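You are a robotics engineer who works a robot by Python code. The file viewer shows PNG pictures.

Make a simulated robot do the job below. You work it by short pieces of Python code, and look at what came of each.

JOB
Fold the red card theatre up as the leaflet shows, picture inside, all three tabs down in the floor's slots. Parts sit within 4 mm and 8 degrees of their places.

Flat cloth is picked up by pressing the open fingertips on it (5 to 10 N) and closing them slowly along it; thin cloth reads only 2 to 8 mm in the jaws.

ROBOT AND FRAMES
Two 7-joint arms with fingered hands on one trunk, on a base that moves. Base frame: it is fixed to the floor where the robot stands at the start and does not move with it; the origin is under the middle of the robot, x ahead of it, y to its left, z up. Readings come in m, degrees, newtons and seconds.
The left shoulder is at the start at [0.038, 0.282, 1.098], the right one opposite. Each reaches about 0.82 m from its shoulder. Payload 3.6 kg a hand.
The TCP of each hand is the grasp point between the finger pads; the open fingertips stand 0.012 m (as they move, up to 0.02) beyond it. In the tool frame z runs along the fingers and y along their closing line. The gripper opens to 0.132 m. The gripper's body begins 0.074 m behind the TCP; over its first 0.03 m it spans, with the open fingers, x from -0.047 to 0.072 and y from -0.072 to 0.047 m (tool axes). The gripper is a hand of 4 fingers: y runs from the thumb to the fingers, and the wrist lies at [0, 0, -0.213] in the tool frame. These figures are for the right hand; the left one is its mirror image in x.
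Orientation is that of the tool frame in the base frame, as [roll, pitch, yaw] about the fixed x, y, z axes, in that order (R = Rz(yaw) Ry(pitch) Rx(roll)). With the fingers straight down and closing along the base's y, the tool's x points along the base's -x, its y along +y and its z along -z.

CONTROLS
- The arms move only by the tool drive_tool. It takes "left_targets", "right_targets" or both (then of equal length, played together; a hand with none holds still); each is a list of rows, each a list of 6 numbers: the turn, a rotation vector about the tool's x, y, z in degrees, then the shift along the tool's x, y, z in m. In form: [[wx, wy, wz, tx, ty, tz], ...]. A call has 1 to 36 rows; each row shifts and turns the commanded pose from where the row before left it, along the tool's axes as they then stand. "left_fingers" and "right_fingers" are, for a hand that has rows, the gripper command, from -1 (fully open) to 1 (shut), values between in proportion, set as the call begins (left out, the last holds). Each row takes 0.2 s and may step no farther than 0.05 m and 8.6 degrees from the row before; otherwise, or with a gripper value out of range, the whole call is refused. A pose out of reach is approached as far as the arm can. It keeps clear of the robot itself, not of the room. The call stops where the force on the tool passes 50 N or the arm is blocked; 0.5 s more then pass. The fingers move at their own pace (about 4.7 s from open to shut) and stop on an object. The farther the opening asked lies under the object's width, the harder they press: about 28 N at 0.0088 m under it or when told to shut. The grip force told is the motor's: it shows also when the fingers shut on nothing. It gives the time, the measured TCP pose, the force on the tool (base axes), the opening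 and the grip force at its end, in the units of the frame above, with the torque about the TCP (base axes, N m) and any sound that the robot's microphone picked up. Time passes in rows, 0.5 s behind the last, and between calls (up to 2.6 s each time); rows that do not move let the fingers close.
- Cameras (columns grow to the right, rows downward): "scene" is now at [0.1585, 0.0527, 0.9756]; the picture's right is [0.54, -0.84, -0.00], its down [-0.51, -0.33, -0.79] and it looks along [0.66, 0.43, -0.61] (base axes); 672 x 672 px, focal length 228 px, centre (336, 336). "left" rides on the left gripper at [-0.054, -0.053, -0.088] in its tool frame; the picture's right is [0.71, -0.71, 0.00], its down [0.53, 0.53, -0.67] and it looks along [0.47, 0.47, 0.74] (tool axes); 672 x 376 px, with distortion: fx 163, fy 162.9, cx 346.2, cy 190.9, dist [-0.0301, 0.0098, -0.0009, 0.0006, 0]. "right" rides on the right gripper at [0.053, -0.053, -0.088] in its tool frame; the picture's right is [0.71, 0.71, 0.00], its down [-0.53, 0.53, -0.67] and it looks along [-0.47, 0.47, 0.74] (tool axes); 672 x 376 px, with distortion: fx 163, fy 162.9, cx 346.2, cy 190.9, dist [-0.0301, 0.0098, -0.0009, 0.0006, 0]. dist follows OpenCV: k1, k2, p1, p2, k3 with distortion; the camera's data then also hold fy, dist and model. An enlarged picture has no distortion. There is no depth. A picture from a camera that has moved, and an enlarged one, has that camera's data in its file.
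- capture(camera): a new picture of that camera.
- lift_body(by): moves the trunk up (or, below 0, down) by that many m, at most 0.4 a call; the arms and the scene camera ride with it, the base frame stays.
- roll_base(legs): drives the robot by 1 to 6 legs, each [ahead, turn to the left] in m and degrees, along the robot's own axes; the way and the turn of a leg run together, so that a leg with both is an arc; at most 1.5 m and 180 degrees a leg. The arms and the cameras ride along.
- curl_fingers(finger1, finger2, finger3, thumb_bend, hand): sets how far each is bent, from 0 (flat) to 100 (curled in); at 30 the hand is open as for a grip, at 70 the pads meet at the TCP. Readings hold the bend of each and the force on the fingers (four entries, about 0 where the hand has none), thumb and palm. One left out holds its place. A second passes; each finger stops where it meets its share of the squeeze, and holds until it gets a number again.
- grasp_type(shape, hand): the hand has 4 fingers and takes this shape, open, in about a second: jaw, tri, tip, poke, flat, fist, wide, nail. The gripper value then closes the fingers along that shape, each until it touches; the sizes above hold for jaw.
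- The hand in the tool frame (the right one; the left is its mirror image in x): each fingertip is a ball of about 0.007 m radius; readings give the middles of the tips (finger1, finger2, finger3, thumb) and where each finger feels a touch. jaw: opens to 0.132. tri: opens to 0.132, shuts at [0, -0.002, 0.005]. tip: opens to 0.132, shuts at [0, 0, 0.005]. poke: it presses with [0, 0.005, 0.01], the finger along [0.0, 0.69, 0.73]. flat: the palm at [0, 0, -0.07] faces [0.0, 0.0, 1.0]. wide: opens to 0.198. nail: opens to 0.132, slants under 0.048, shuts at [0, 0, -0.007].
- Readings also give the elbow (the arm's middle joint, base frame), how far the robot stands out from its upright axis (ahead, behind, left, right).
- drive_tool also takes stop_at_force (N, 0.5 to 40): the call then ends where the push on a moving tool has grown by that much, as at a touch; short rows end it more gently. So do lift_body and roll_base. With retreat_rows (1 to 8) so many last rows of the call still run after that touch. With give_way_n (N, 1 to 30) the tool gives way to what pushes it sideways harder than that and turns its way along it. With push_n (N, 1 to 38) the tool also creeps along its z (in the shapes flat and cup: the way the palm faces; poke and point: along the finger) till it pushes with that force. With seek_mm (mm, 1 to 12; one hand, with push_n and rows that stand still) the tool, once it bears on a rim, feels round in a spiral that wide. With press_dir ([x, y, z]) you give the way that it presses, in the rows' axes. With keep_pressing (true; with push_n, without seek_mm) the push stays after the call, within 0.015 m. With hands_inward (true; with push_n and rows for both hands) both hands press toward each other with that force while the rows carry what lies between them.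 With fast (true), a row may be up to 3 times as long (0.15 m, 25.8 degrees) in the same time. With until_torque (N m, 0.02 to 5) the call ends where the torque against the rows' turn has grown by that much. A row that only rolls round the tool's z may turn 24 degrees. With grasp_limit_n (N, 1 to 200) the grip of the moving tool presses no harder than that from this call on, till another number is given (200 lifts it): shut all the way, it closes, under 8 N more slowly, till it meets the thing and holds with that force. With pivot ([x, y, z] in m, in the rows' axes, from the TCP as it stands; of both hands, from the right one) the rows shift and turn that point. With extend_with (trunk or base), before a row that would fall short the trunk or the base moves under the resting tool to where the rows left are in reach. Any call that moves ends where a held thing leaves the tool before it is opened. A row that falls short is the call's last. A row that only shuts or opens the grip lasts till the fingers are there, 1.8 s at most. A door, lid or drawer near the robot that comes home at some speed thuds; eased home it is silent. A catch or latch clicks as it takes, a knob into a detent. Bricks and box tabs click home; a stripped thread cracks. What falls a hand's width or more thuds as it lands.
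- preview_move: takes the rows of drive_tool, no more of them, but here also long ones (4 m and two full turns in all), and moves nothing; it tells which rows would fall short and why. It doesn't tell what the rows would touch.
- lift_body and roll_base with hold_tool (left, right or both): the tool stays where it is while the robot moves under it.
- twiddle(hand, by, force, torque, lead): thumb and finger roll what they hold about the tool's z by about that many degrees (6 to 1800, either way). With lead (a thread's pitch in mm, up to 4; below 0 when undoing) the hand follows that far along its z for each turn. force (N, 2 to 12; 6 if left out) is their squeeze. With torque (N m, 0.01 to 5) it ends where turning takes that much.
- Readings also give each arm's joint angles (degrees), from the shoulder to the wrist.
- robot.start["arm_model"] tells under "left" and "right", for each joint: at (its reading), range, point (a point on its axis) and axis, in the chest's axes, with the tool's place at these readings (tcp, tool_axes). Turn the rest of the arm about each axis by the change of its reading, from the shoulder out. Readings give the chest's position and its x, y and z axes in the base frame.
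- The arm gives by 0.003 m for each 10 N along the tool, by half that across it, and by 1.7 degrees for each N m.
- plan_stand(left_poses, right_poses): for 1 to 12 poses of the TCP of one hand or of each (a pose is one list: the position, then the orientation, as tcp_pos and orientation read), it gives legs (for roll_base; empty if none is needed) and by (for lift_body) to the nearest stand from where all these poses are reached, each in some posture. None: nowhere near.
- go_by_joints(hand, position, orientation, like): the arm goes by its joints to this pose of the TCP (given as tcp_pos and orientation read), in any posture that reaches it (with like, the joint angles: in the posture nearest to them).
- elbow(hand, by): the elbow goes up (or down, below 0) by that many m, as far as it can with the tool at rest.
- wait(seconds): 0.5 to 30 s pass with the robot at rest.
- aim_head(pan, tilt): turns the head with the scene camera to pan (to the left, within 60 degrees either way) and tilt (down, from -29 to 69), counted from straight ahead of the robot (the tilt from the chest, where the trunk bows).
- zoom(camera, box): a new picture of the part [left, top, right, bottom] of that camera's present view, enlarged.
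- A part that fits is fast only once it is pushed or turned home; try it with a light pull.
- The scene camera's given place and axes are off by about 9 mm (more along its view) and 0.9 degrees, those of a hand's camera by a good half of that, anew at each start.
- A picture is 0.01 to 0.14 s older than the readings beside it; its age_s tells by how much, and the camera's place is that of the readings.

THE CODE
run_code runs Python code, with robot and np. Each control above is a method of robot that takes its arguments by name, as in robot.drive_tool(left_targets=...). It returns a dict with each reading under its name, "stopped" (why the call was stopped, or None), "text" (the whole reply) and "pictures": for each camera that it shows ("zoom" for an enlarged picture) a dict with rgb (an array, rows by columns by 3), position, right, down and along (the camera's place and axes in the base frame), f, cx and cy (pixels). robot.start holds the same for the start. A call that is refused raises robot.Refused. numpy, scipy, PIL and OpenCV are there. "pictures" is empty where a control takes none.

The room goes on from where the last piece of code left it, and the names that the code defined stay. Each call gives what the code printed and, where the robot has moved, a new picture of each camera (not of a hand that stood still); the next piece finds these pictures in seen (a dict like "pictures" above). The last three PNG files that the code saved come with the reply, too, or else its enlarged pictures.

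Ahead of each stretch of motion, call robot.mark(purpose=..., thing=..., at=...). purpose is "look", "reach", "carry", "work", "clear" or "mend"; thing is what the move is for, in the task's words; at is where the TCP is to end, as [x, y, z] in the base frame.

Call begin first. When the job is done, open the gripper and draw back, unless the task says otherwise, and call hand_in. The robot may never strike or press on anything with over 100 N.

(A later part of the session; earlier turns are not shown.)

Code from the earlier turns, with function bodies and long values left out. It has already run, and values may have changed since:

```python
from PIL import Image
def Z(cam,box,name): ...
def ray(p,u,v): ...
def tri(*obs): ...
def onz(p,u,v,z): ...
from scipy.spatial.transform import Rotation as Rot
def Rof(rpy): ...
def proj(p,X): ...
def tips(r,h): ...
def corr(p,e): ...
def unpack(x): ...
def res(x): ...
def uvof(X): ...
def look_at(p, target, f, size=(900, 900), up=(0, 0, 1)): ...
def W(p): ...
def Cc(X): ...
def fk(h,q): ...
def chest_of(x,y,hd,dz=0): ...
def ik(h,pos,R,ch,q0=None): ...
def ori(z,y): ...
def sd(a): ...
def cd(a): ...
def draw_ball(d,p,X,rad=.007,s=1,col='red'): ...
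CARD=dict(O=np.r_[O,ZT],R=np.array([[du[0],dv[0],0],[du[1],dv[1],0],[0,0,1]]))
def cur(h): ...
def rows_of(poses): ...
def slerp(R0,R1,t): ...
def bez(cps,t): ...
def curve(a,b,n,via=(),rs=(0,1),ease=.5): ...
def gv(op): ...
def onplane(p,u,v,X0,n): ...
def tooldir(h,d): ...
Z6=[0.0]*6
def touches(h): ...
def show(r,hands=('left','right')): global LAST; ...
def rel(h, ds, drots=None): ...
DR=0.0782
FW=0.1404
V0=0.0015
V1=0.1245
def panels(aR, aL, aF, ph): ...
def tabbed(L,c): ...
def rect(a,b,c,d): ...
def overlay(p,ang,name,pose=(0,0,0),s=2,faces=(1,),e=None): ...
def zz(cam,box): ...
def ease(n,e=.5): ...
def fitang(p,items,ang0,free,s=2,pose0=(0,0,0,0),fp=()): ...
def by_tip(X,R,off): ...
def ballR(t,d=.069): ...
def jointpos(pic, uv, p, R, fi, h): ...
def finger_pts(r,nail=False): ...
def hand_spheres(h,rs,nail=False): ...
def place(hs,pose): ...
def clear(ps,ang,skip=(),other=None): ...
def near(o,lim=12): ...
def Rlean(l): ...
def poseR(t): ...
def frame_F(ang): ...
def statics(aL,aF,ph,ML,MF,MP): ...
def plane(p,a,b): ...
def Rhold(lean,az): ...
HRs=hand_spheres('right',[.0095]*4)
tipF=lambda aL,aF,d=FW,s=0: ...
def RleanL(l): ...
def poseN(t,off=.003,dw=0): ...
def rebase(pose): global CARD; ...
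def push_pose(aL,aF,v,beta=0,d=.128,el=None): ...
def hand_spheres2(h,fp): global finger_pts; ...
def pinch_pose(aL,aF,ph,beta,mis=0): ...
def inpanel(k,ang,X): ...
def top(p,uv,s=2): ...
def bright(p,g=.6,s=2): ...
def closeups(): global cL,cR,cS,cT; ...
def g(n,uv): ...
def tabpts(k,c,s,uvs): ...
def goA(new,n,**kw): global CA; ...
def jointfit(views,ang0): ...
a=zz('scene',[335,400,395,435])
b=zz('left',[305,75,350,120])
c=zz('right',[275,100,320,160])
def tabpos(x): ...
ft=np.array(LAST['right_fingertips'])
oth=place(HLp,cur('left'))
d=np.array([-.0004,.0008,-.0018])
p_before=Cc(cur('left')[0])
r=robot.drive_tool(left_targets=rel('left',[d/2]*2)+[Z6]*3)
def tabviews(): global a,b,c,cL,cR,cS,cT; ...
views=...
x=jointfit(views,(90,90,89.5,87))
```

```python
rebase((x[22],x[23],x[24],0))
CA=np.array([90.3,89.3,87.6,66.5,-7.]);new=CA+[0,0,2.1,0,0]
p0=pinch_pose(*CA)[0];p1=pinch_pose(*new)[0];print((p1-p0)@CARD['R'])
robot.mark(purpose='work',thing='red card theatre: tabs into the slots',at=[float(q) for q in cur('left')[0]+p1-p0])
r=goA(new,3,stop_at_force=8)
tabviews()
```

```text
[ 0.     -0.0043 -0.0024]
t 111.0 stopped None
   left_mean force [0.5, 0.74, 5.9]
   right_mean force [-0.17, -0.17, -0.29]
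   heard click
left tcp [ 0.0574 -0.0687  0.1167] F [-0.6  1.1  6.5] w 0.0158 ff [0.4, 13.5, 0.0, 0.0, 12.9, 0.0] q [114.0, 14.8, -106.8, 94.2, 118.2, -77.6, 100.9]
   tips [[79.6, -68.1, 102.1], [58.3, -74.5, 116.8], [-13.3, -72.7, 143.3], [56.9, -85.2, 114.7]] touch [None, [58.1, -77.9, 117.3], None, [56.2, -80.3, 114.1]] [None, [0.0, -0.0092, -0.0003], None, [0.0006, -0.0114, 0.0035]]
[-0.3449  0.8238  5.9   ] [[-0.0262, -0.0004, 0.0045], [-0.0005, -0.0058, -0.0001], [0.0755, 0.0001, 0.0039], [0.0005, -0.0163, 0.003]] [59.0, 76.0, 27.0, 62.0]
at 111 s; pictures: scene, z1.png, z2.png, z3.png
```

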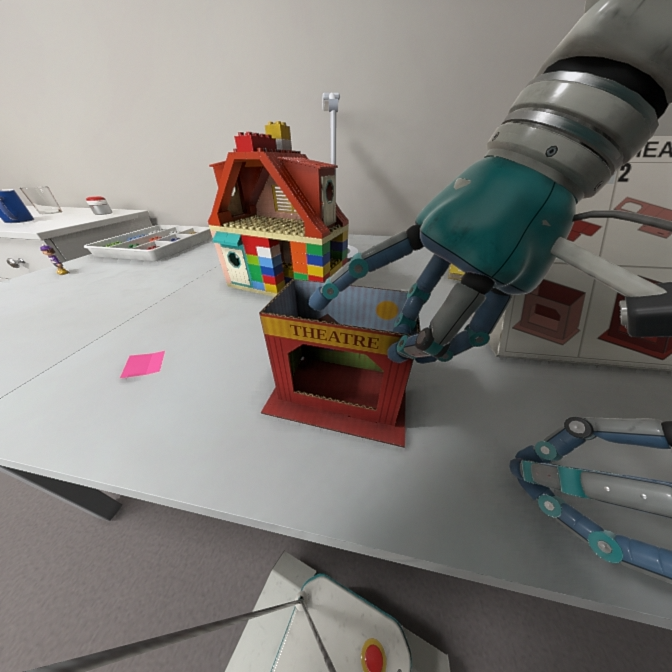

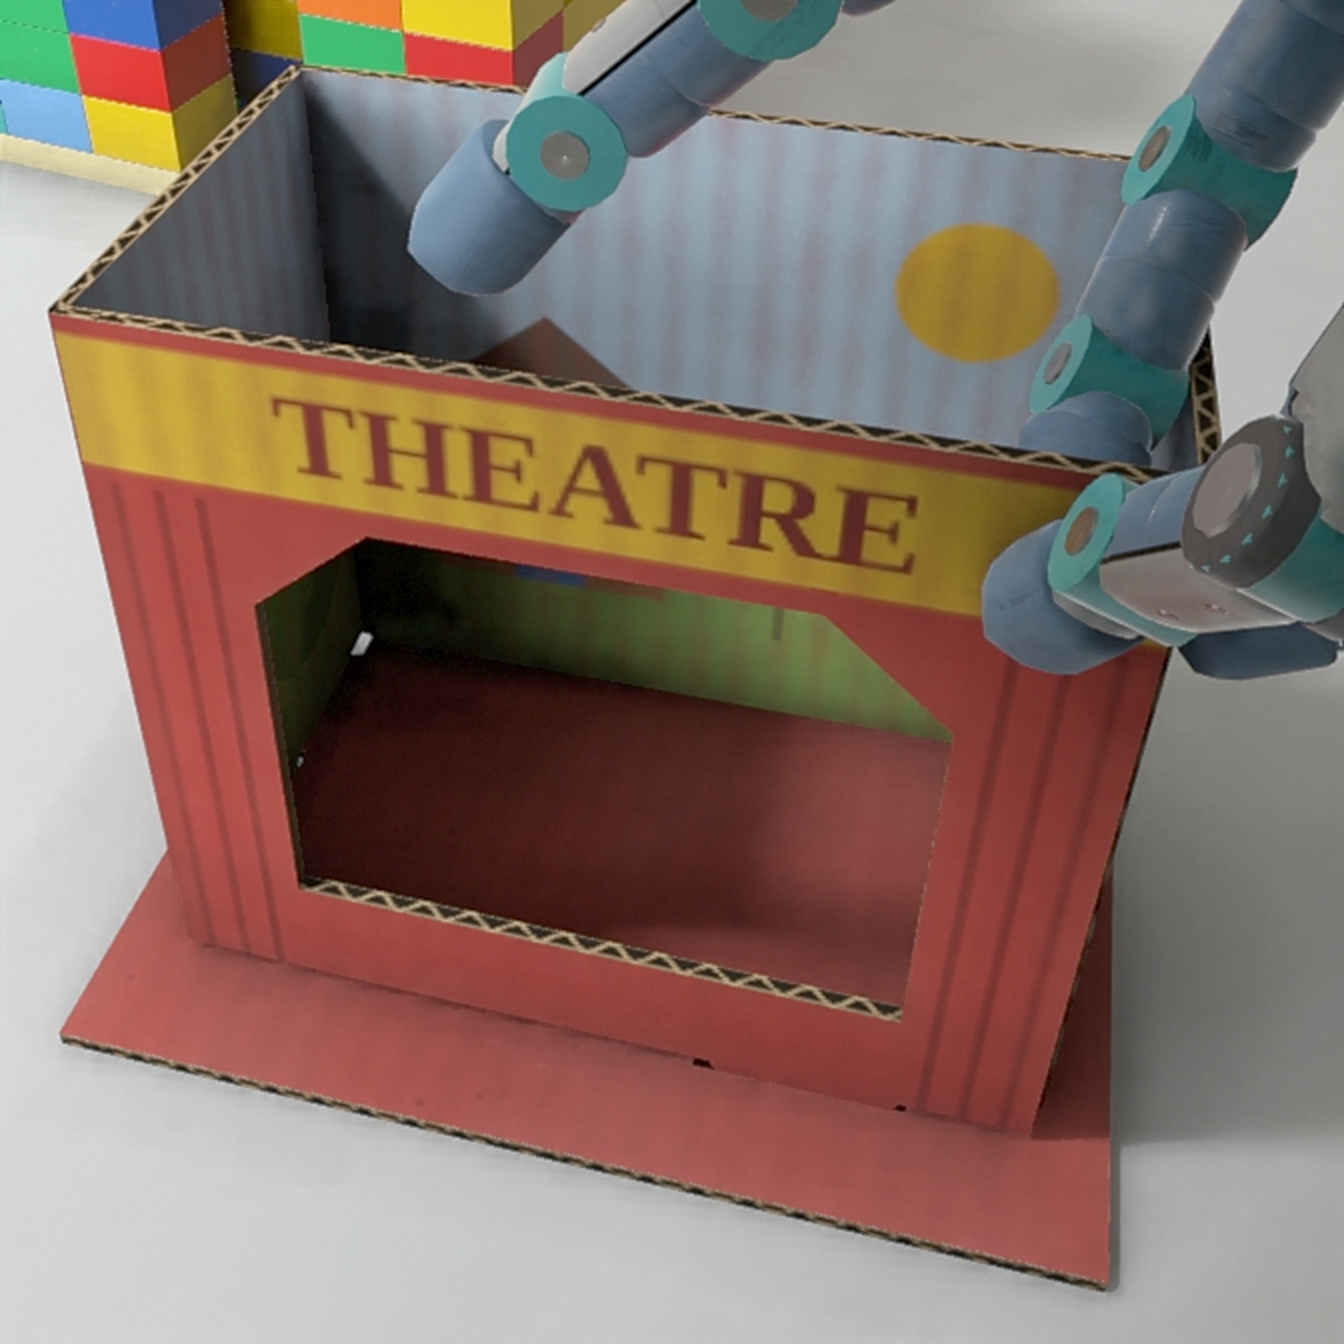

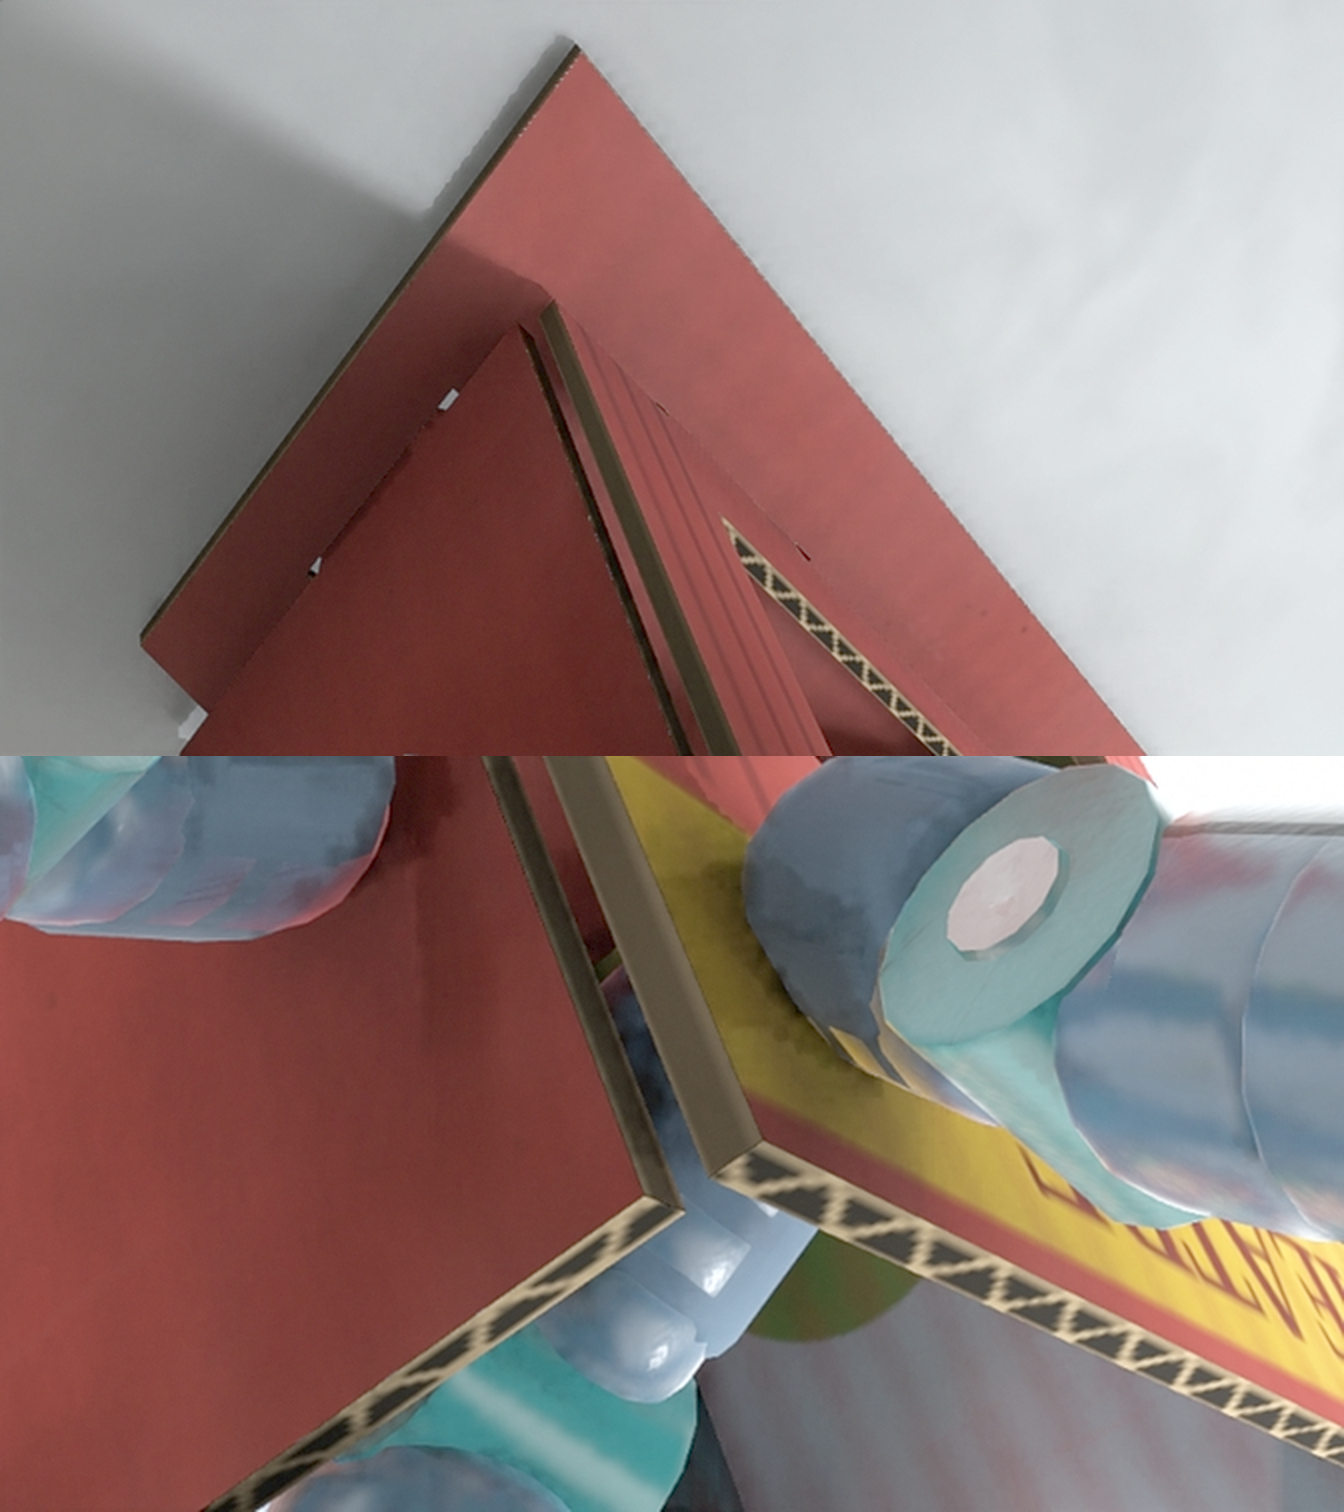

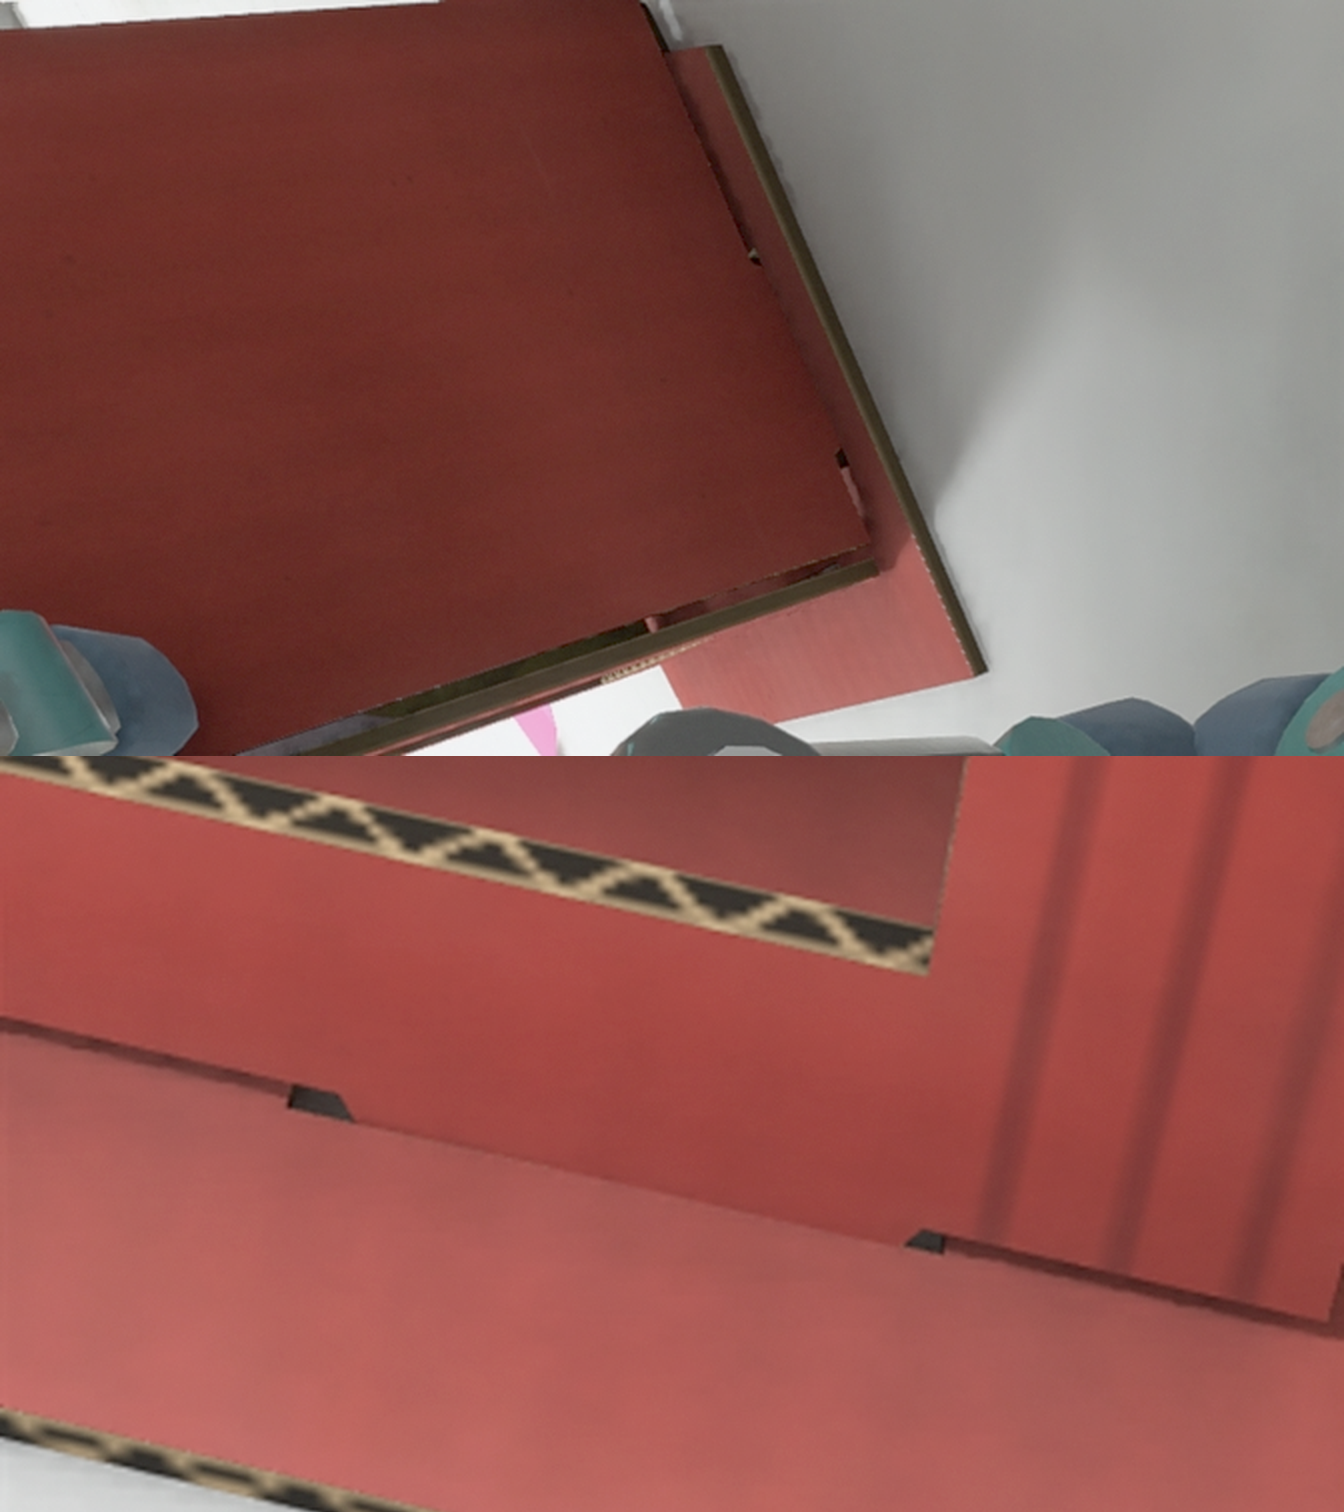

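```python
views=[(cS,0,[g('nl',(59,1034)),g('nr',(1106,1283)),('F',(0,V1,-1),(55,312)),('F',(FW,V0,-1),(1031,1135)),('F',(.022,.022,-1),(299,887)),('F',(.1184,.022,-1),(900,1021))]),
(a,0,[g('Fnl',(286,1106-456)),g('Fnr',(942,1253-456)),('F',(FW,V0,-1),(1328,1323-456)),('F',(.1184,.022,-1),(927,975-456))]+tabpts('F',.1045,-1,[(337,1095-456),None,None,(922,1230-456)])),
(cL,1,[g('nr',(581,50)),g('sr',(142,643)),g('Ron',(451,387)),g('Rof',(307,574)),('F',(FW,V0,-1),(554,299)),('F',(FW,V0,1),(540,315)),('R',(DR,V0,-1),(519,323))]),
(cT,1,[('F',(FW,V1,-1),(761,1141-756)),('F',(FW,V1,1),(710,1177-756)),('R',(DR,V1,-1),(646,1195-756)),('R',(DR,V1,1),(685,1212-756))]),
(cR,2,[g('nr',(974,675)),g('sr',(707,47)),g('Ron',(849,466)),('F',(FW,V0,-1),(879,573)),('F',(FW,V0,1),(874,560)),('R',(DR,V0,-1),(870,543))])]
x=jointfit(views,(90,90,89.5,87));tabpos(x)
```

```text
angles [89.43 90.58 88.66 88.73] pose [-0.     -0.0005 -0.1322] res [1.0, 2.0, 2.0, 1.0, 1.0, 0.0, 3.0, 2.0, 3.0, 3.0, 2.0, 30.0, 3.0, 2.0, 2.0, 1.0, 2.0, 1.0, 1.0, 1.0, 2.0, 3.0, 1.0, 3.0, 2.0, 2.0, 1.0, 2.0, 2.0]
R [[69.2, -37.5, 0.5], [71.9, -37.5, 0.5], [69.5, -62.9, 1.0], [72.2, -62.9, 1.0]]
L [[-68.5, -37.5, 0.5], [-71.2, -37.5, 0.5], [-68.2, -62.9, 1.0], [-70.9, -62.9, 1.0]]
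F [[23.2, -80.0, 1.4], [23.2, -82.7, 1.5], [48.6, -80.3, 1.4], [48.6, -83.0, 1.5]]
at 111 s; pictures: none, as the robot has not moved
```

```python
rebase((x[22],x[23],x[24],0))
dd=np.array([0,-.4,-.92])
robot.mark(purpose='work',thing='red card theatre: press the tabs home',at=[float(q) for q in cur('left')[0]+CARD['R']@(dd*.002)])
p_before=Cc(cur('left')[0])
r=robot.drive_tool(left_targets=[Z6]*6,push_n=12,press_dir=tooldir('left',dd));show(r,['left']);print(np.array(r['left_mean force'])@CARD['R'],Cc(cur('left')[0])-p_before,r['left_fingertips'])
tabviews()
```

```text
t 112.4 stopped None
   left_mean force [0.21, 0.42, 9.21]
   right_mean force [-0.29, -0.29, 0.31]
left tcp [ 0.0578 -0.0714  0.1137] F [-0.5  0.5 13.3] w 0.0158 ff [0.4, 16.0, 0.0, 0.0, 14.9, 0.1] q [113.9, 14.3, -106.9, 94.4, 117.8, -77.4, 101.7]
   tips [[79.9, -70.5, 99.0], [58.8, -77.2, 113.7], [-12.6, -75.9, 140.7], [57.4, -87.9, 111.6]] touch [[72.8, -70.1, 99.7], [58.7, -81.3, 113.7], None, [57.5, -84.0, 111.3]] [[-0.0194, 0.0006, 0.0067], [-0.0002, -0.0099, 0.0002], None, [0.0001, -0.0125, 0.003]]
[-0.2371  0.4053  9.21  ] [ 0.0003 -0.0033 -0.003 ] [[-0.0262, -0.0004, 0.0045], [-0.0005, -0.0058, -0.0001], [0.0755, 0.0001, 0.0039], [0.0005, -0.0163, 0.003]]
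at 112 s; pictures: scene, z1.png, z2.png, z3.png
```

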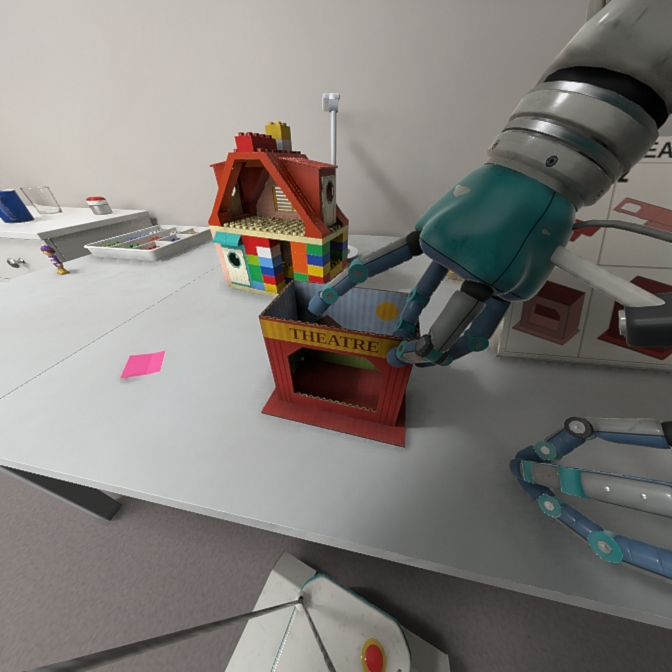

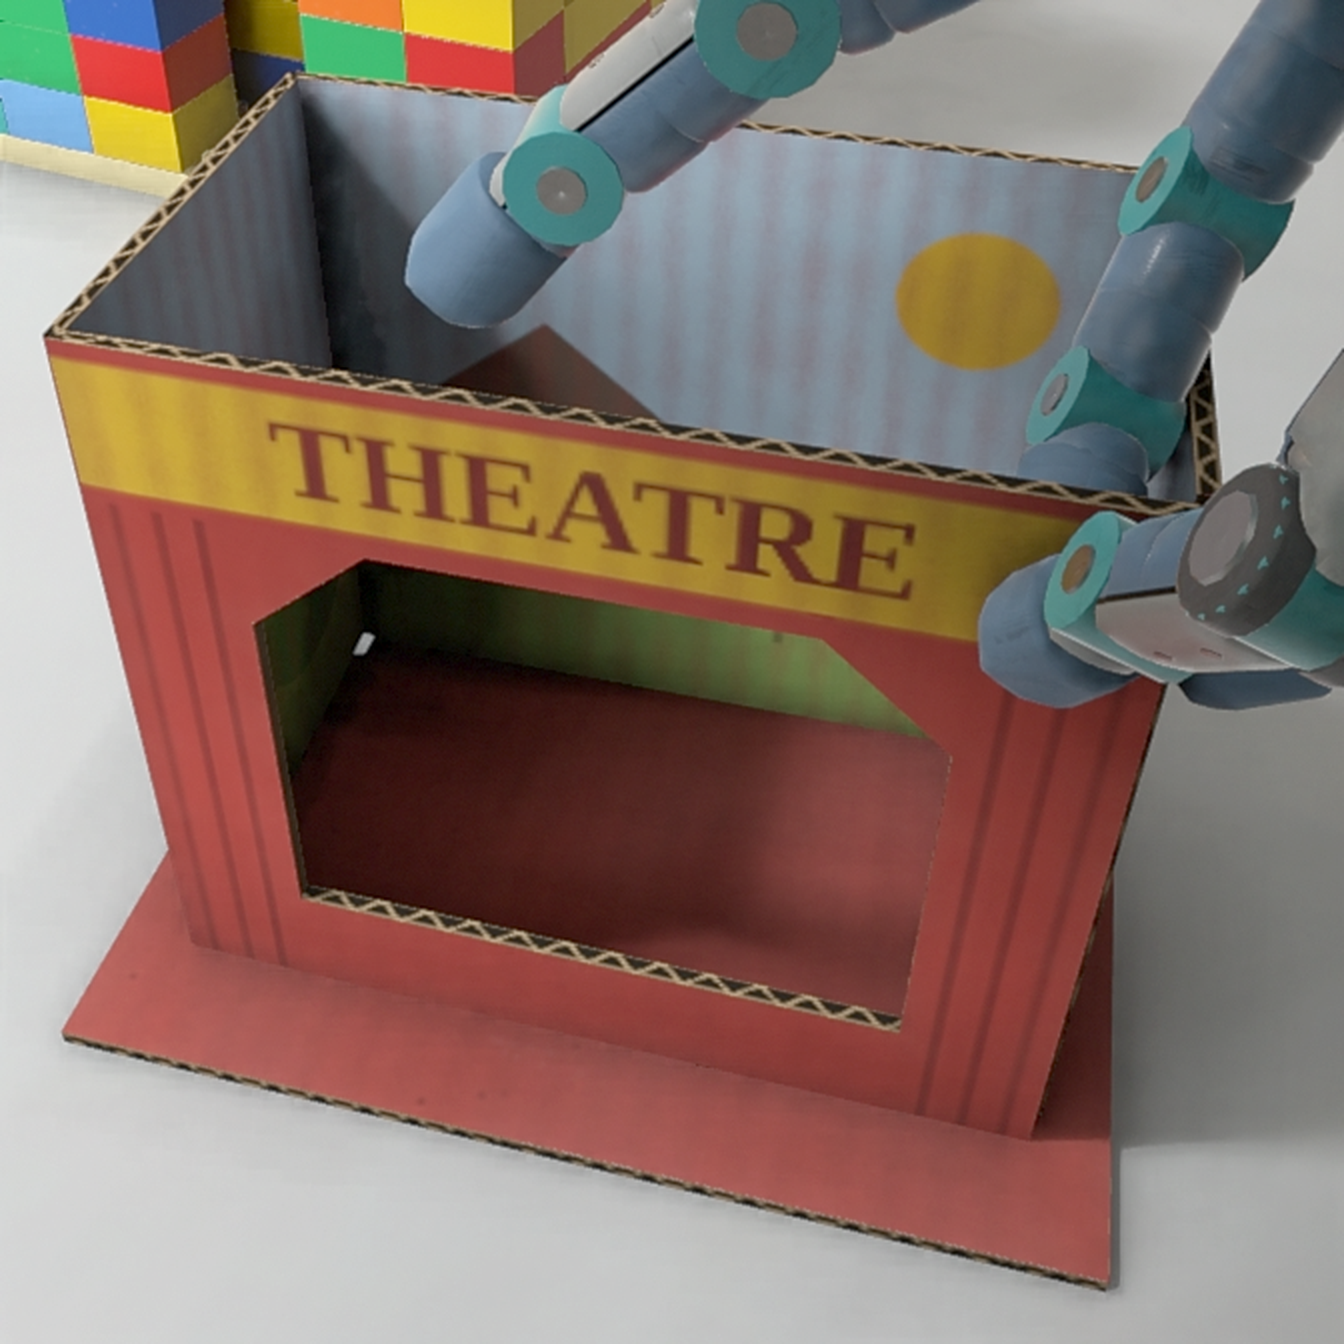

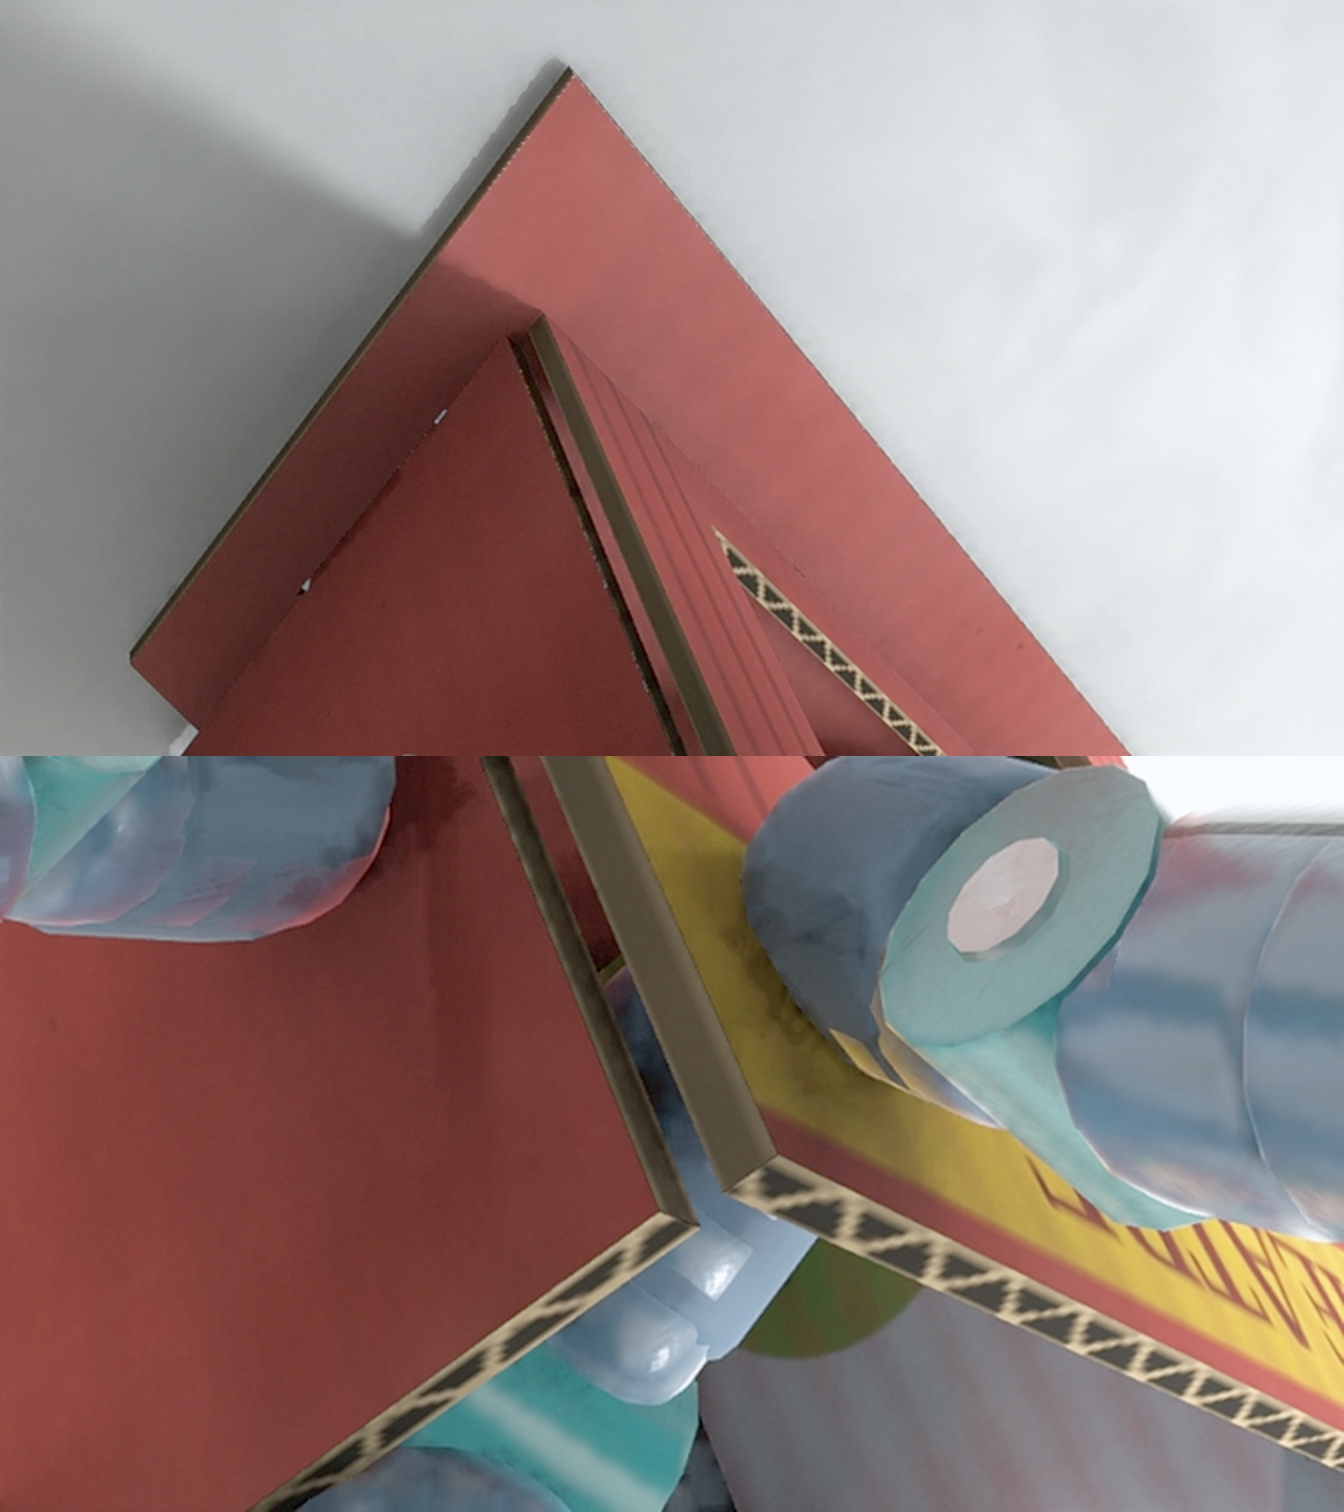

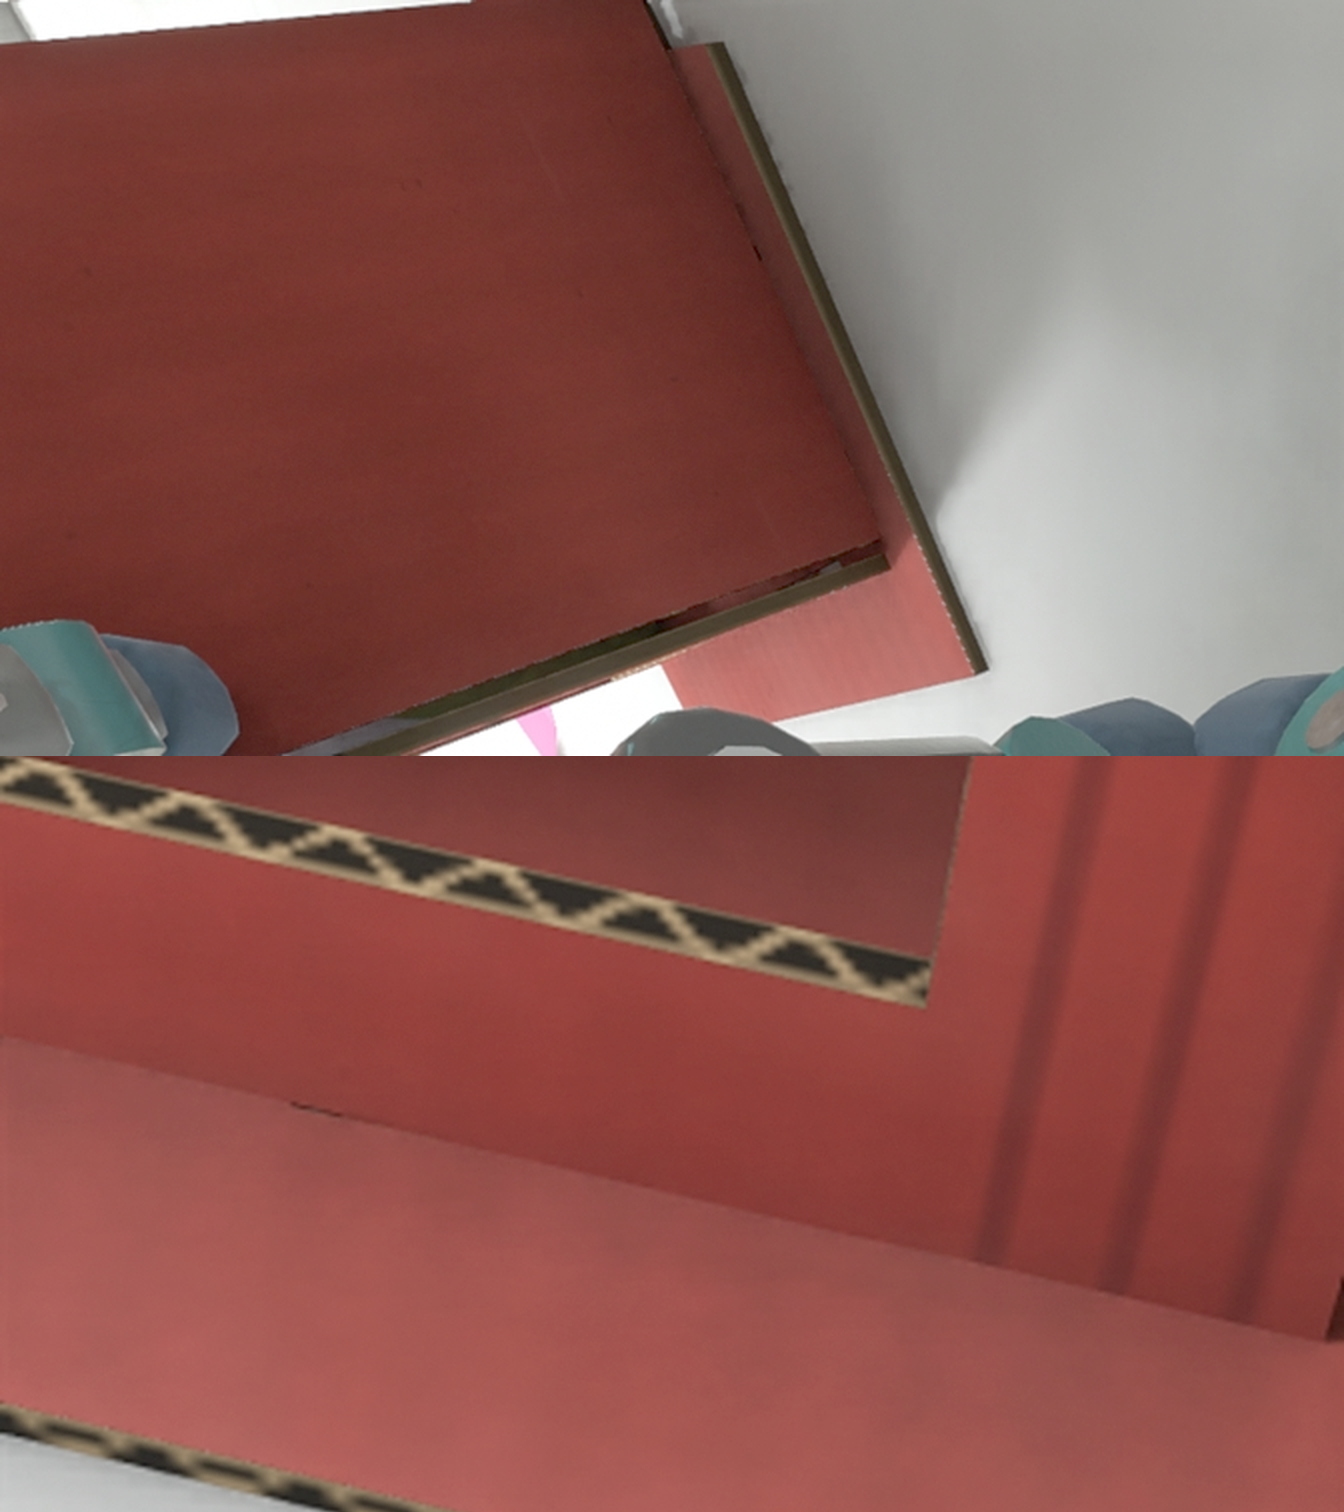

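```python
d=np.array([0,.0018,.0056])
robot.mark(purpose='work',thing='red card theatre: light pull to check the tabs',at=[float(q) for q in cur('left')[0]+CARD['R']@(d*.4)])
p_before=Cc(cur('left')[0])
r=robot.drive_tool(left_targets=rel('left',[d/3]*3)+[Z6]*2);show(r,['left']);print(np.array(r['left_mean force'])@CARD['R'],Cc(cur('left')[0])-p_before,r['left_fingertips'])
tabviews()
```

```text
t 113.5 stopped None
   left_mean force [-0.74, -0.07, 1.75]
   right_mean force [-0.05, -0.03, 0.29]
left tcp [ 0.0568 -0.0686  0.1146] F [-0.3 -0.6  2.7] w 0.0158 ff [0.3, 12.5, 0.0, 0.0, 12.9, 0.1] q [113.9, 14.5, -106.8, 94.3, 117.9, -77.6, 101.5]
   tips [[78.9, -67.7, 99.9], [57.7, -74.3, 114.6], [-13.7, -73.0, 141.6], [56.4, -85.0, 112.5]] touch [None, [58.1, -78.3, 114.5], None, [56.8, -80.5, 112.8]] [None, [-0.0007, -0.0098, 0.0001], None, [-0.0001, -0.0118, 0.0023]]
[-0.3455 -0.6581  1.75  ] [-0.001   0.0028  0.0009] [[-0.0262, -0.0004, 0.0045], [-0.0005, -0.0058, -0.0001], [0.0755, 0.0001, 0.0039], [0.0005, -0.0163, 0.003]]
at 114 s; pictures: scene, z1.png, z2.png, z3.png
```

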